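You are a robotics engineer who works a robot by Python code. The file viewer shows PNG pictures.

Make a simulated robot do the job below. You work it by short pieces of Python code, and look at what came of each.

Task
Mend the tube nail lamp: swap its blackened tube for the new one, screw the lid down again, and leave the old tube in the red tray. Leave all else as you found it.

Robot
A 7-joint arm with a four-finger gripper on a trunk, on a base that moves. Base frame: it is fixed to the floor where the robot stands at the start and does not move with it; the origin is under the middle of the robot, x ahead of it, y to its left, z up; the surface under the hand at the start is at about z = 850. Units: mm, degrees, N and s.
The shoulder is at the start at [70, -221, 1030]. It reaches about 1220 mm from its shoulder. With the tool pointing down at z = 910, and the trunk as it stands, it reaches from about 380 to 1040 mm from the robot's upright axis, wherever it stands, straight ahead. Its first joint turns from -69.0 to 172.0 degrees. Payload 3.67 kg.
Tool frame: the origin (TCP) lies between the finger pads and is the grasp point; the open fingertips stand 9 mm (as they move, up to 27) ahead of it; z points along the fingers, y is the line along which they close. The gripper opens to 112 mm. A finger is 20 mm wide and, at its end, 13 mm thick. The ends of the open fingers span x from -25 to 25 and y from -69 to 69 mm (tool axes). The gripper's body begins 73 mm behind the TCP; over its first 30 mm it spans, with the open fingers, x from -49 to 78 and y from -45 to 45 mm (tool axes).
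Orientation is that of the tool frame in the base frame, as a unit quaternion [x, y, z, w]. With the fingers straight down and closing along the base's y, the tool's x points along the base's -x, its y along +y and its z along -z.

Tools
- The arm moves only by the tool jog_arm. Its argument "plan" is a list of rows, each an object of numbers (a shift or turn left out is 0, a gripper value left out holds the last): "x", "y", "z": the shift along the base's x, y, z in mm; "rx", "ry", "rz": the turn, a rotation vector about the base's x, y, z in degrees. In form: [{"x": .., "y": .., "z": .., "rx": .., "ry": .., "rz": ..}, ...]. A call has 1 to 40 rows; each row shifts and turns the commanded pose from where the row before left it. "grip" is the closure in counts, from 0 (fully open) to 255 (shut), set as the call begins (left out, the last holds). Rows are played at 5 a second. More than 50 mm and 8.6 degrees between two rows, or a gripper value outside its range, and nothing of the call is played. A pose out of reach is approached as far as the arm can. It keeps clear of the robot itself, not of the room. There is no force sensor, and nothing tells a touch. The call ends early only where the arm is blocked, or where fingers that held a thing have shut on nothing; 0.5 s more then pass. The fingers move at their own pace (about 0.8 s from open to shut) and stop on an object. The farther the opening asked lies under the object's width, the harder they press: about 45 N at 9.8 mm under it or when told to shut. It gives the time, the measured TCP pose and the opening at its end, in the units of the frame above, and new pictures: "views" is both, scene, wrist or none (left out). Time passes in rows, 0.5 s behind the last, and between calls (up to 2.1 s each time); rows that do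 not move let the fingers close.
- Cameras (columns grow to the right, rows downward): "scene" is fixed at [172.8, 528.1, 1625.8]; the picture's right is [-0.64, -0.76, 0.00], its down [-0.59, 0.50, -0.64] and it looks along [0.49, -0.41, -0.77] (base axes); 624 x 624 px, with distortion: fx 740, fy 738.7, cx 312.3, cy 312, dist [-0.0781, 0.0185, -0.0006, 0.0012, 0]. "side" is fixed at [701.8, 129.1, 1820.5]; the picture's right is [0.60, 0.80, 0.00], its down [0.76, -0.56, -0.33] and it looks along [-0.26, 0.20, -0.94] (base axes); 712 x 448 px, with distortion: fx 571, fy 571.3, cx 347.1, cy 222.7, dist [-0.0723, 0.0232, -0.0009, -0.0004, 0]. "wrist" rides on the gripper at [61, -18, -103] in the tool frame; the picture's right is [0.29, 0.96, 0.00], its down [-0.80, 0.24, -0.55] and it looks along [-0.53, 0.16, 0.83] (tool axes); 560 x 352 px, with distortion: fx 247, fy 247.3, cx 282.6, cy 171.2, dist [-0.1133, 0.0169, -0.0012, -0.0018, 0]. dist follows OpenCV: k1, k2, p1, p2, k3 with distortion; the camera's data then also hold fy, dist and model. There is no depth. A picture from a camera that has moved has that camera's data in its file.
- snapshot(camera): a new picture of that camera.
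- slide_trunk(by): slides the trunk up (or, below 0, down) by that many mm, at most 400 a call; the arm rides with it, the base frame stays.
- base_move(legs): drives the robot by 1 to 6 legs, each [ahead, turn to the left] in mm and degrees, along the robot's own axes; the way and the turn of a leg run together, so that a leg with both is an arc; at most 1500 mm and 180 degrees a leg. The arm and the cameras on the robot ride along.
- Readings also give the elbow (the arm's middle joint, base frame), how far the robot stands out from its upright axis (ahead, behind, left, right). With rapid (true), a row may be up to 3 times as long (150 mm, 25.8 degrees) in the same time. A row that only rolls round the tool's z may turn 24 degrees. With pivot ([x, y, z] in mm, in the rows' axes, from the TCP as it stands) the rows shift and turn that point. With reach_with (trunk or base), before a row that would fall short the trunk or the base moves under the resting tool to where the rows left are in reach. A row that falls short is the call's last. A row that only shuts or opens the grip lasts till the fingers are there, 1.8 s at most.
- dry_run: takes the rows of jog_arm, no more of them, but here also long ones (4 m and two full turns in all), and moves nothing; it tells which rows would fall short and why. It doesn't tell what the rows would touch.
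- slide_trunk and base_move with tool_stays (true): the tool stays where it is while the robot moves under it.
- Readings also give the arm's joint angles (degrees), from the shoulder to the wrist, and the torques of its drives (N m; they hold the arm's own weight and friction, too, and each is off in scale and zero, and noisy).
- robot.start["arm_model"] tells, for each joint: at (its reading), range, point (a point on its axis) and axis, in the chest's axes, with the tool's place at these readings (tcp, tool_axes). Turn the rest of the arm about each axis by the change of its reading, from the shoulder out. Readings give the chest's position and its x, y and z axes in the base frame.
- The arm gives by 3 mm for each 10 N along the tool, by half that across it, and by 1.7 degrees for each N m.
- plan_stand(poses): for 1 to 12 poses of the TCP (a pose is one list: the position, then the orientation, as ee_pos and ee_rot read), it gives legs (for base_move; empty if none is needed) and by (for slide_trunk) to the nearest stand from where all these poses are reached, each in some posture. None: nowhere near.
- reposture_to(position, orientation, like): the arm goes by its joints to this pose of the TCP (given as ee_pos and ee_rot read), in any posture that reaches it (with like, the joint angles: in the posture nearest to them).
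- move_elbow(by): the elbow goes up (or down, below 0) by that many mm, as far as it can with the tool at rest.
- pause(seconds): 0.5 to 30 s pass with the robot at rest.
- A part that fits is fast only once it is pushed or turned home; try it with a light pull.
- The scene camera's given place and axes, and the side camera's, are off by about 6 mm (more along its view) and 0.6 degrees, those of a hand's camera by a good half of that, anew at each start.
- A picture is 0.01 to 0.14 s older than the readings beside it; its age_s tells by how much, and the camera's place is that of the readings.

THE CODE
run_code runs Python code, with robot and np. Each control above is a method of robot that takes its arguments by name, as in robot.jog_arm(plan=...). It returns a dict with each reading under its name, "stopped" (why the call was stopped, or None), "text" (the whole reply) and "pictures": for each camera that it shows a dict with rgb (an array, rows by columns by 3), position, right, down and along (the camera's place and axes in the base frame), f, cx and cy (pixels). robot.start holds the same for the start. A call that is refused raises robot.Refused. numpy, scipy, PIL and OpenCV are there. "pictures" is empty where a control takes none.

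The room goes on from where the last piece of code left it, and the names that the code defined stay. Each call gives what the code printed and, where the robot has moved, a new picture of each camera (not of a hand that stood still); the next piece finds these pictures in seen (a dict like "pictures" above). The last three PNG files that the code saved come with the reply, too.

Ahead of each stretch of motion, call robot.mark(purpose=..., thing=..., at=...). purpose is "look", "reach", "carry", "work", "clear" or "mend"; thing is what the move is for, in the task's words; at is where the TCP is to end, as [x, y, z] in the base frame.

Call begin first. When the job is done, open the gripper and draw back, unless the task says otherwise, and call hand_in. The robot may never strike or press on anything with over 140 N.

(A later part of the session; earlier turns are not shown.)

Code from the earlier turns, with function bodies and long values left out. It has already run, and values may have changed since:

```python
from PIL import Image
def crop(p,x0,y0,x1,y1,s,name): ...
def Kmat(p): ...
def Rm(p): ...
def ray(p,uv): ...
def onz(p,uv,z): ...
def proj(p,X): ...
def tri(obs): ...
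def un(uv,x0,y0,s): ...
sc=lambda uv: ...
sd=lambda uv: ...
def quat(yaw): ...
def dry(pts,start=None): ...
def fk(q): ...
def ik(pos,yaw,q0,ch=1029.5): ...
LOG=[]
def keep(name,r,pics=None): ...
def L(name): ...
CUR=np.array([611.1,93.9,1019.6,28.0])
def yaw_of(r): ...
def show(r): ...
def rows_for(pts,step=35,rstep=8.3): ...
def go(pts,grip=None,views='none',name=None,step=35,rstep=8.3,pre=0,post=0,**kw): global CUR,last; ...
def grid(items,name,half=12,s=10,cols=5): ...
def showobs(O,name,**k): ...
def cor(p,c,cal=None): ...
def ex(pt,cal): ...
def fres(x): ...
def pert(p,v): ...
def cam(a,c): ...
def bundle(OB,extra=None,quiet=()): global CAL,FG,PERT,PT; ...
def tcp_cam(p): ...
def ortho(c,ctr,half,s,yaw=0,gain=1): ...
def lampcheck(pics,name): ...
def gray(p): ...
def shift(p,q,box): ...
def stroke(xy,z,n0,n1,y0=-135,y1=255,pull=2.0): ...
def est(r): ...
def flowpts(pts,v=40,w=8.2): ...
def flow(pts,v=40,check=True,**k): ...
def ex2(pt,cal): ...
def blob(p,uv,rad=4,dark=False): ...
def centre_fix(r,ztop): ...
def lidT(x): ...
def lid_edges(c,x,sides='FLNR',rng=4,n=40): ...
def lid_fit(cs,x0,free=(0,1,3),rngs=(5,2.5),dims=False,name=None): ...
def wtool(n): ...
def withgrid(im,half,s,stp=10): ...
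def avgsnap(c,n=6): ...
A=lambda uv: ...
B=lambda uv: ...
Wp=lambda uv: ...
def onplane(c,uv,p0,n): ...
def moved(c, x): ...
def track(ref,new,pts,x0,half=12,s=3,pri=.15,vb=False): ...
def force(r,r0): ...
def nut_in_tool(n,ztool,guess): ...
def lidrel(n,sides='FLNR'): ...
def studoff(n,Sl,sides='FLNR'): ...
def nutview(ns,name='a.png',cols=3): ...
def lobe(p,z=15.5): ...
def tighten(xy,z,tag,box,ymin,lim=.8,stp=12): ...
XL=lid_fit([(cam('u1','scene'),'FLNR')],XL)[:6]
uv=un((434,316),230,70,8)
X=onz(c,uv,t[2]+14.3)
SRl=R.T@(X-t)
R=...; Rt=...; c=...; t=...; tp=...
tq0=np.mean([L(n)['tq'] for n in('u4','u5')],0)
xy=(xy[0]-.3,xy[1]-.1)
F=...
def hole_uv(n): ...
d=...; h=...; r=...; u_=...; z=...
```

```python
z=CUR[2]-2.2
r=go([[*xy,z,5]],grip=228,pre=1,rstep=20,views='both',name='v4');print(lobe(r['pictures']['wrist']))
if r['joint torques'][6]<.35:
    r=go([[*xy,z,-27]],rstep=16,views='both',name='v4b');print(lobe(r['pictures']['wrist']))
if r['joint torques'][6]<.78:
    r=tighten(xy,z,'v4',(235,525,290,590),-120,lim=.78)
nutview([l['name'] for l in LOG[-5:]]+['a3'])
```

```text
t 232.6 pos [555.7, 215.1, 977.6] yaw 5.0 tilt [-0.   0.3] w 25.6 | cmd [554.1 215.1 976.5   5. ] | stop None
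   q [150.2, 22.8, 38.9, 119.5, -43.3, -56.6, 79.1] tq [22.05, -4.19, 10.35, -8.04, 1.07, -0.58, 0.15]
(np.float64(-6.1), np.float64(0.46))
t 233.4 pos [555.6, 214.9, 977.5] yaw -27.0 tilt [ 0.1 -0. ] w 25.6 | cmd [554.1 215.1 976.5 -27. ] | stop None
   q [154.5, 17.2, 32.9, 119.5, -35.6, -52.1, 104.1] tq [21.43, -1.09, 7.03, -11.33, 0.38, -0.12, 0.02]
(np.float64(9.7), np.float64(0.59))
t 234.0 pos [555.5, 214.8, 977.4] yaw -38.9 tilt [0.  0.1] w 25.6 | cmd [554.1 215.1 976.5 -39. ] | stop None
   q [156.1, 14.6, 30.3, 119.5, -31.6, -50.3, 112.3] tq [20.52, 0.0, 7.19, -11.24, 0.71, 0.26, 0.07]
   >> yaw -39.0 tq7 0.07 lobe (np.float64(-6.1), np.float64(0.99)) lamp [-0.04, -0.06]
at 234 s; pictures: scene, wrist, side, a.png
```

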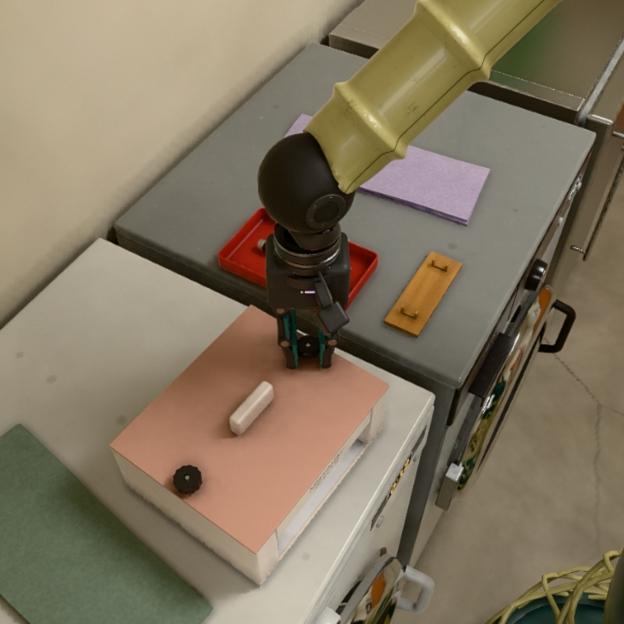

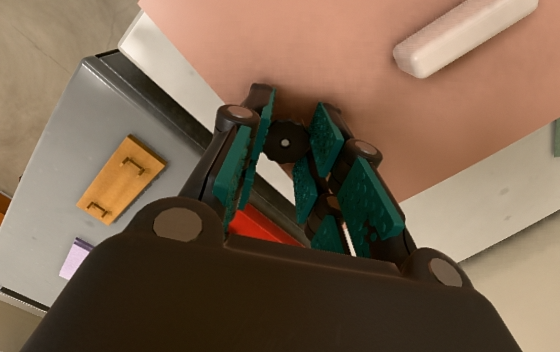

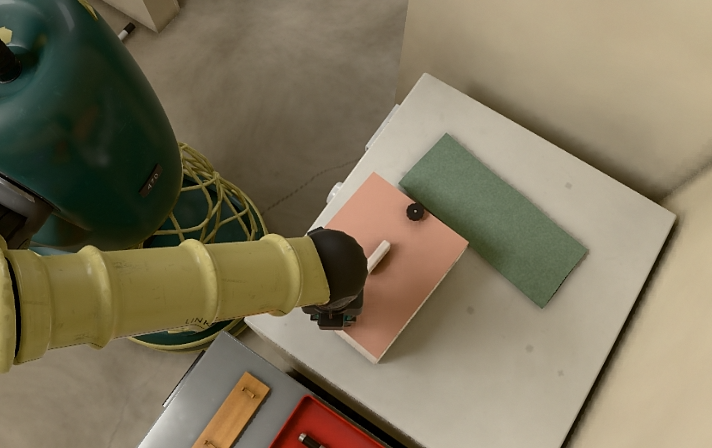

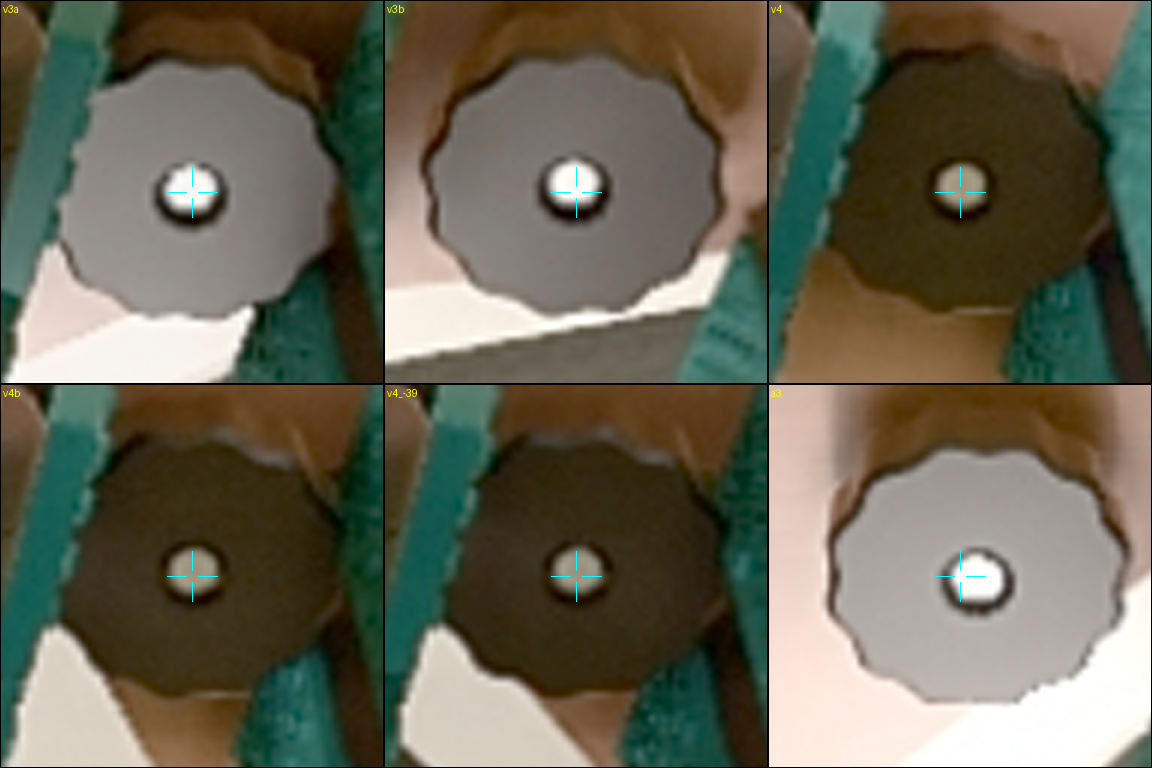

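```python
ref=LOG[-1]['pics']['scene']
for stp in(20,12,10,10,10):
    r=go([[*xy,z,CUR[3]-stp]],rstep=12,views='both',name=f'v4_{int(CUR[3]-stp)}');tq=r['joint torques'][6]
    sh=shift(ref,r['pictures']['scene'],(235,525,290,590))[0];print('   >>',CUR[3],tq,lobe(r['pictures']['wrist']),sh)
    if tq>.76 or np.hypot(*sh)>2 or r['stopped']: break
nutview([l['name'] for l in LOG[-5:]]+['a3'])
```

```text
t 234.7 pos [555.4, 214.7, 977.4] yaw -58.2 tilt [0.  0.3] w 25.6 | cmd [554.1 215.1 976.5 -59. ] | stop None
   q [158.4, 10.6, 26.7, 119.5, -25.3, -47.8, 125.8] tq [20.21, 2.28, 5.9, -11.56, 0.91, 0.61, 0.43]
   >> -59.0 0.43 (np.float64(-5.7), np.float64(0.39)) [-0.05, -0.05]
t 235.2 pos [555.3, 214.6, 977.3] yaw -69.9 tilt [0.1 0.2] w 25.6 | cmd [554.1 215.1 976.5 -71. ] | stop None
   q [159.7, 8.1, 24.7, 119.6, -21.2, -46.6, 133.9] tq [20.29, 3.77, 4.32, -12.32, 0.99, 0.68, 0.68]
   >> -71.0 0.68 (np.float64(-6.9), np.float64(0.4)) [-0.09, -0.03]
t 235.8 pos [553.9, 214.9, 977.5] yaw -80.3 tilt [ 0.2 -0.1] w 25.5 | cmd [554.1 215.1 976.5 -81. ] | stop None
   q [160.6, 5.6, 23.0, 119.5, -17.6, -45.9, 141.1] tq [19.21, 3.85, 4.09, -11.54, 0.78, 0.88, 0.25]
   >> -81.0 0.25 (np.float64(-11.8), np.float64(0.32)) [-0.23, -0.07]
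t 236.4 pos [553.4, 215.7, 977.2] yaw -89.5 tilt [0. 0.] w 25.5 | cmd [554.1 215.1 976.5 -91. ] | stop None
   q [161.3, 4.0, 21.7, 119.5, -14.7, -45.3, 147.5] tq [19.99, 5.36, 2.57, -13.17, 1.02, 0.72, 0.75]
   >> -91.0 0.75 (np.float64(11.3), np.float64(0.34)) [-0.37, -0.11]
t 236.9 pos [552.7, 214.7, 977.9] yaw -99.2 tilt [0.1 0.1] w 25.5 | cmd [ 554.1  215.1  976.5 -101. ] | stop None
   q [162.2, 1.6, 19.9, 119.6, -10.5, -44.7, 153.5] tq [20.99, 7.99, 0.44, -14.19, 0.56, 1.3, 0.66]
   >> -101.0 0.66 (np.float64(10.3), np.float64(0.42)) [-1.17, -0.02]
at 237 s; pictures: scene, wrist, side, a.png
```

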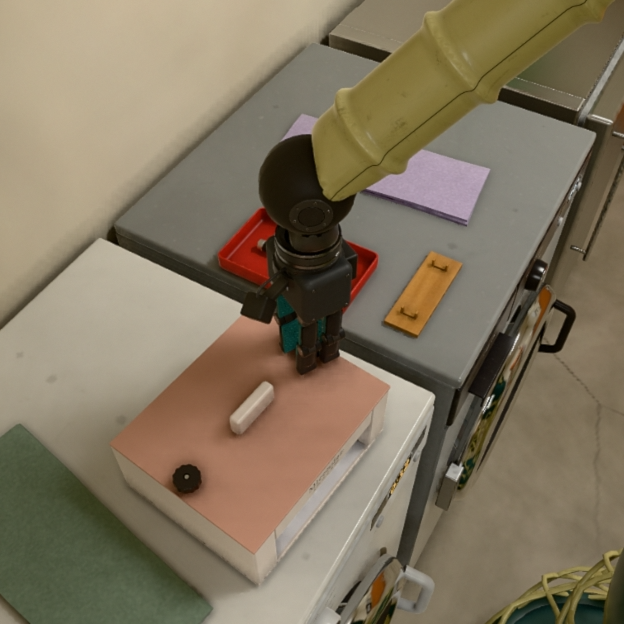

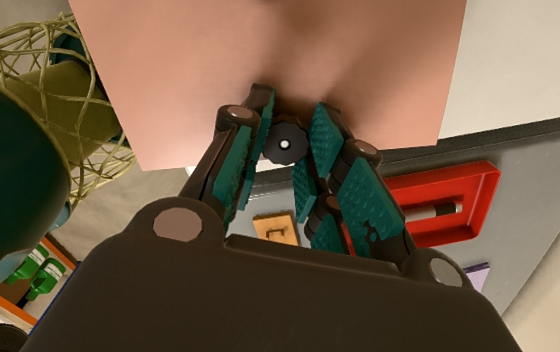

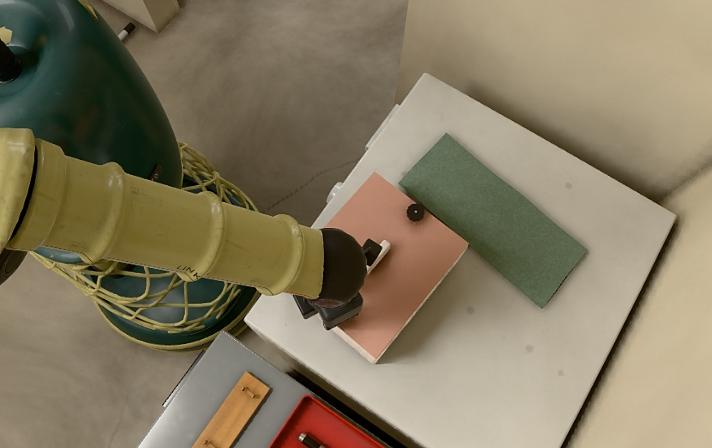

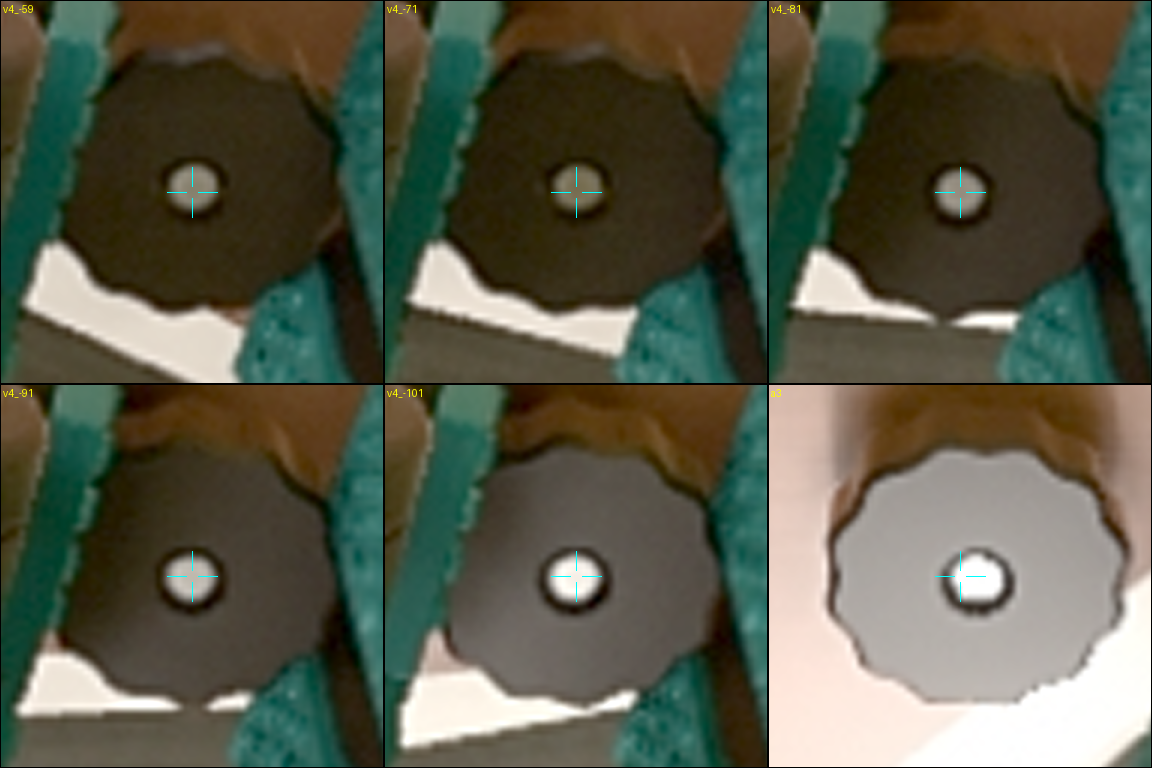

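```python
CUR[:]=[553,215,977.5,-100]
robot.mark(purpose='clear',thing="the lamp",at=[560,110,1080])
r=flow([[553,215,1015,-100,20],[556,175,1062,-92,35],[560,110,1080,-80,35]],grip=0,pre=1,views='both',name='end')
keep('end',r,{**r['pictures'],'side':robot.snapshot(camera='side')['pictures']['side']})
lid_fit([(cam('end','scene'),'FLNR'),(cam('end','side'),'FLNR')],XL,free=(0,1,2,3,4,5))
lid_fit([(cam('start','scene'),'FLNR'),(cam('start','side'),'FLNR')],[529.9,316,946.2,14.2],free=(0,1,2,3,4,5))
Image.fromarray(np.hstack([L(n)['pics']['scene']['rgb'][290:600,95:405] for n in('start','end')]).astype('uint8')).resize((1550,775),Image.BICUBIC).save('a.png')
```

```text
t 239.4 pos [560.7, 109.8, 1079.4] yaw -80.9 tilt [0.1 0.2] w 111.4 | cmd [ 560.  110. 1080.  -80.] | stop None
   q [169.7, 24.4, 24.9, 121.9, -30.2, -62.1, 146.8] tq [17.45, -7.21, 8.44, -15.34, 0.7, 0.07, 0.11]
lid [527.63, 314.78, 946.72, 13.1, 0.08, 0.06, 197.6, 237.3] [{'F': (40, -0.1), 'L': (34, -0.08), 'N': (40, -0.1), 'R': (29, 0.0)}, {'F': (40, 1.46), 'L': (33, 0.13), 'N': (33, 0.0), 'R': (30, 0.03)}]
lid [529.67, 316.21, 946.71, 14.28, -0.08, 0.07, 197.6, 237.3] [{'F': (40, -0.12), 'L': (34, -0.05), 'N': (40, 0.15), 'R': (28, 0.23)}, {'F': (40, 0.47), 'L': (33, 0.15), 'N': (40, -0.02), 'R': (36, 0.04)}]
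at 239 s; pictures: scene, wrist, side, a.png
```

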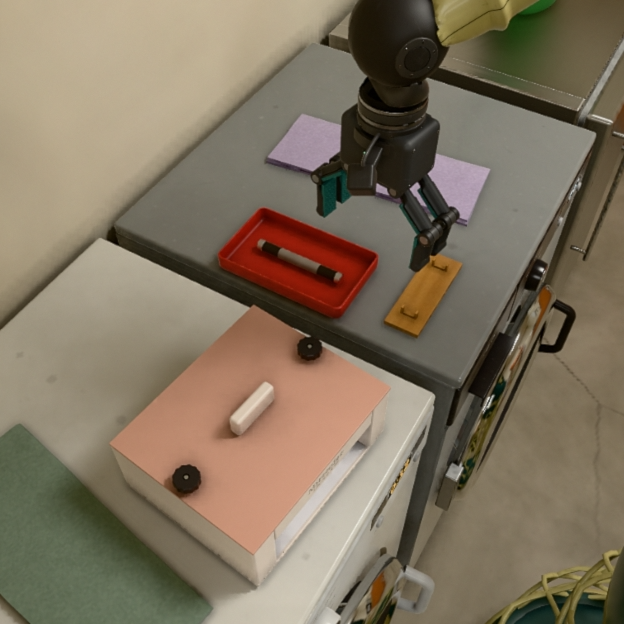

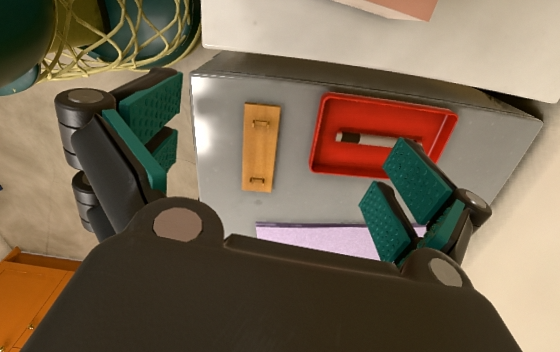

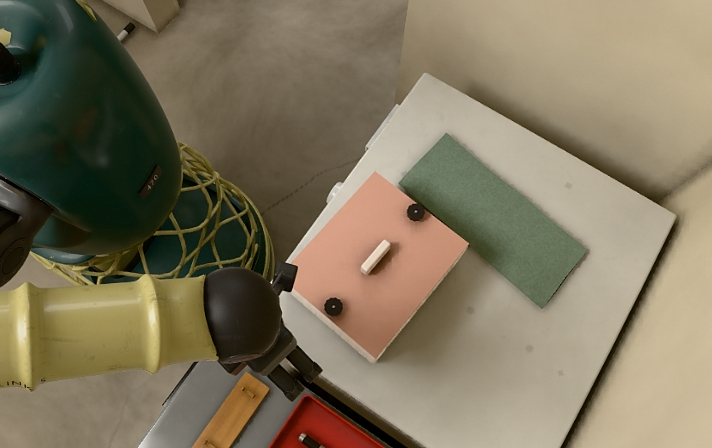

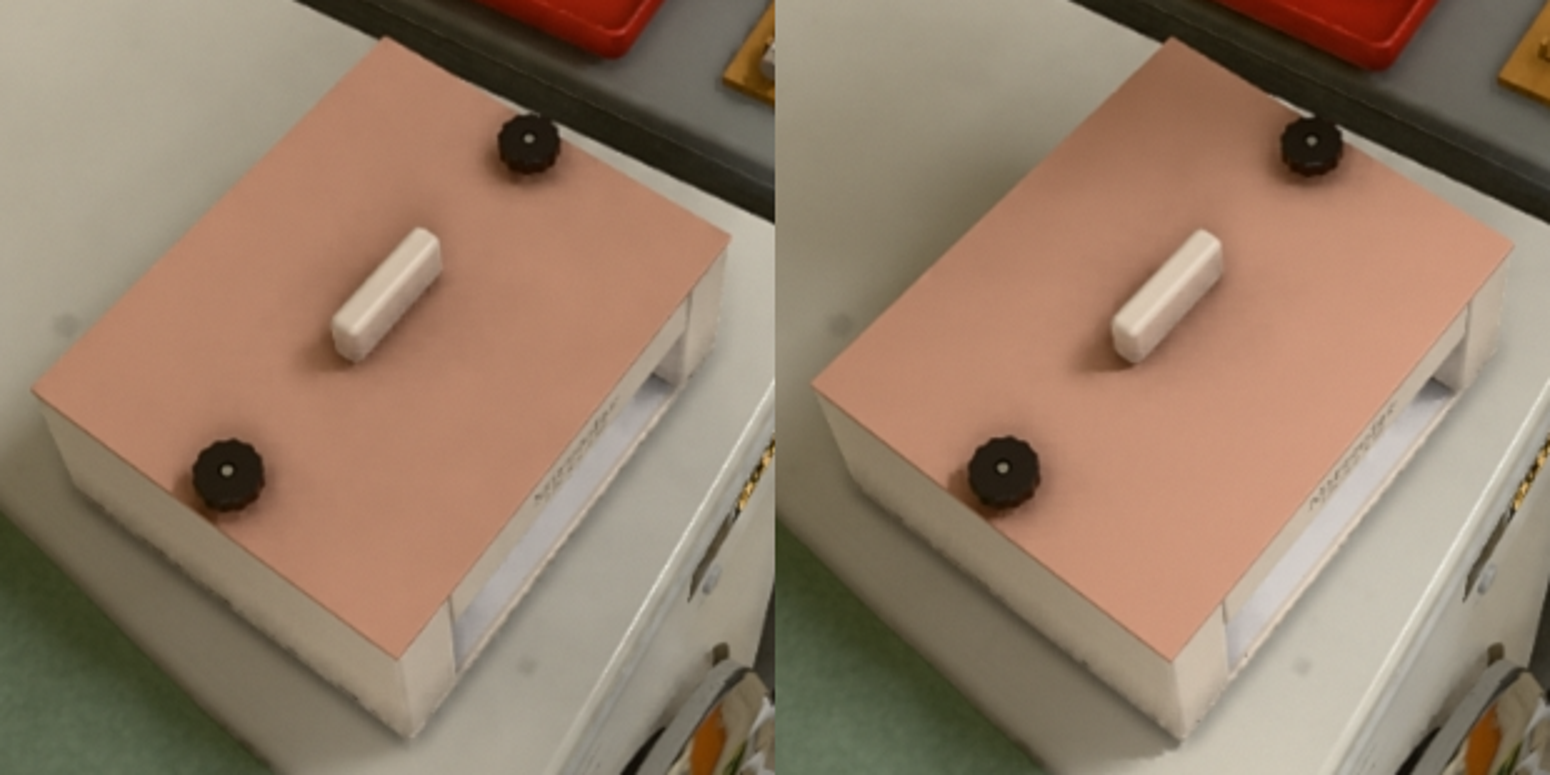

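Request:
hand_in()

```text
Handed in.
```

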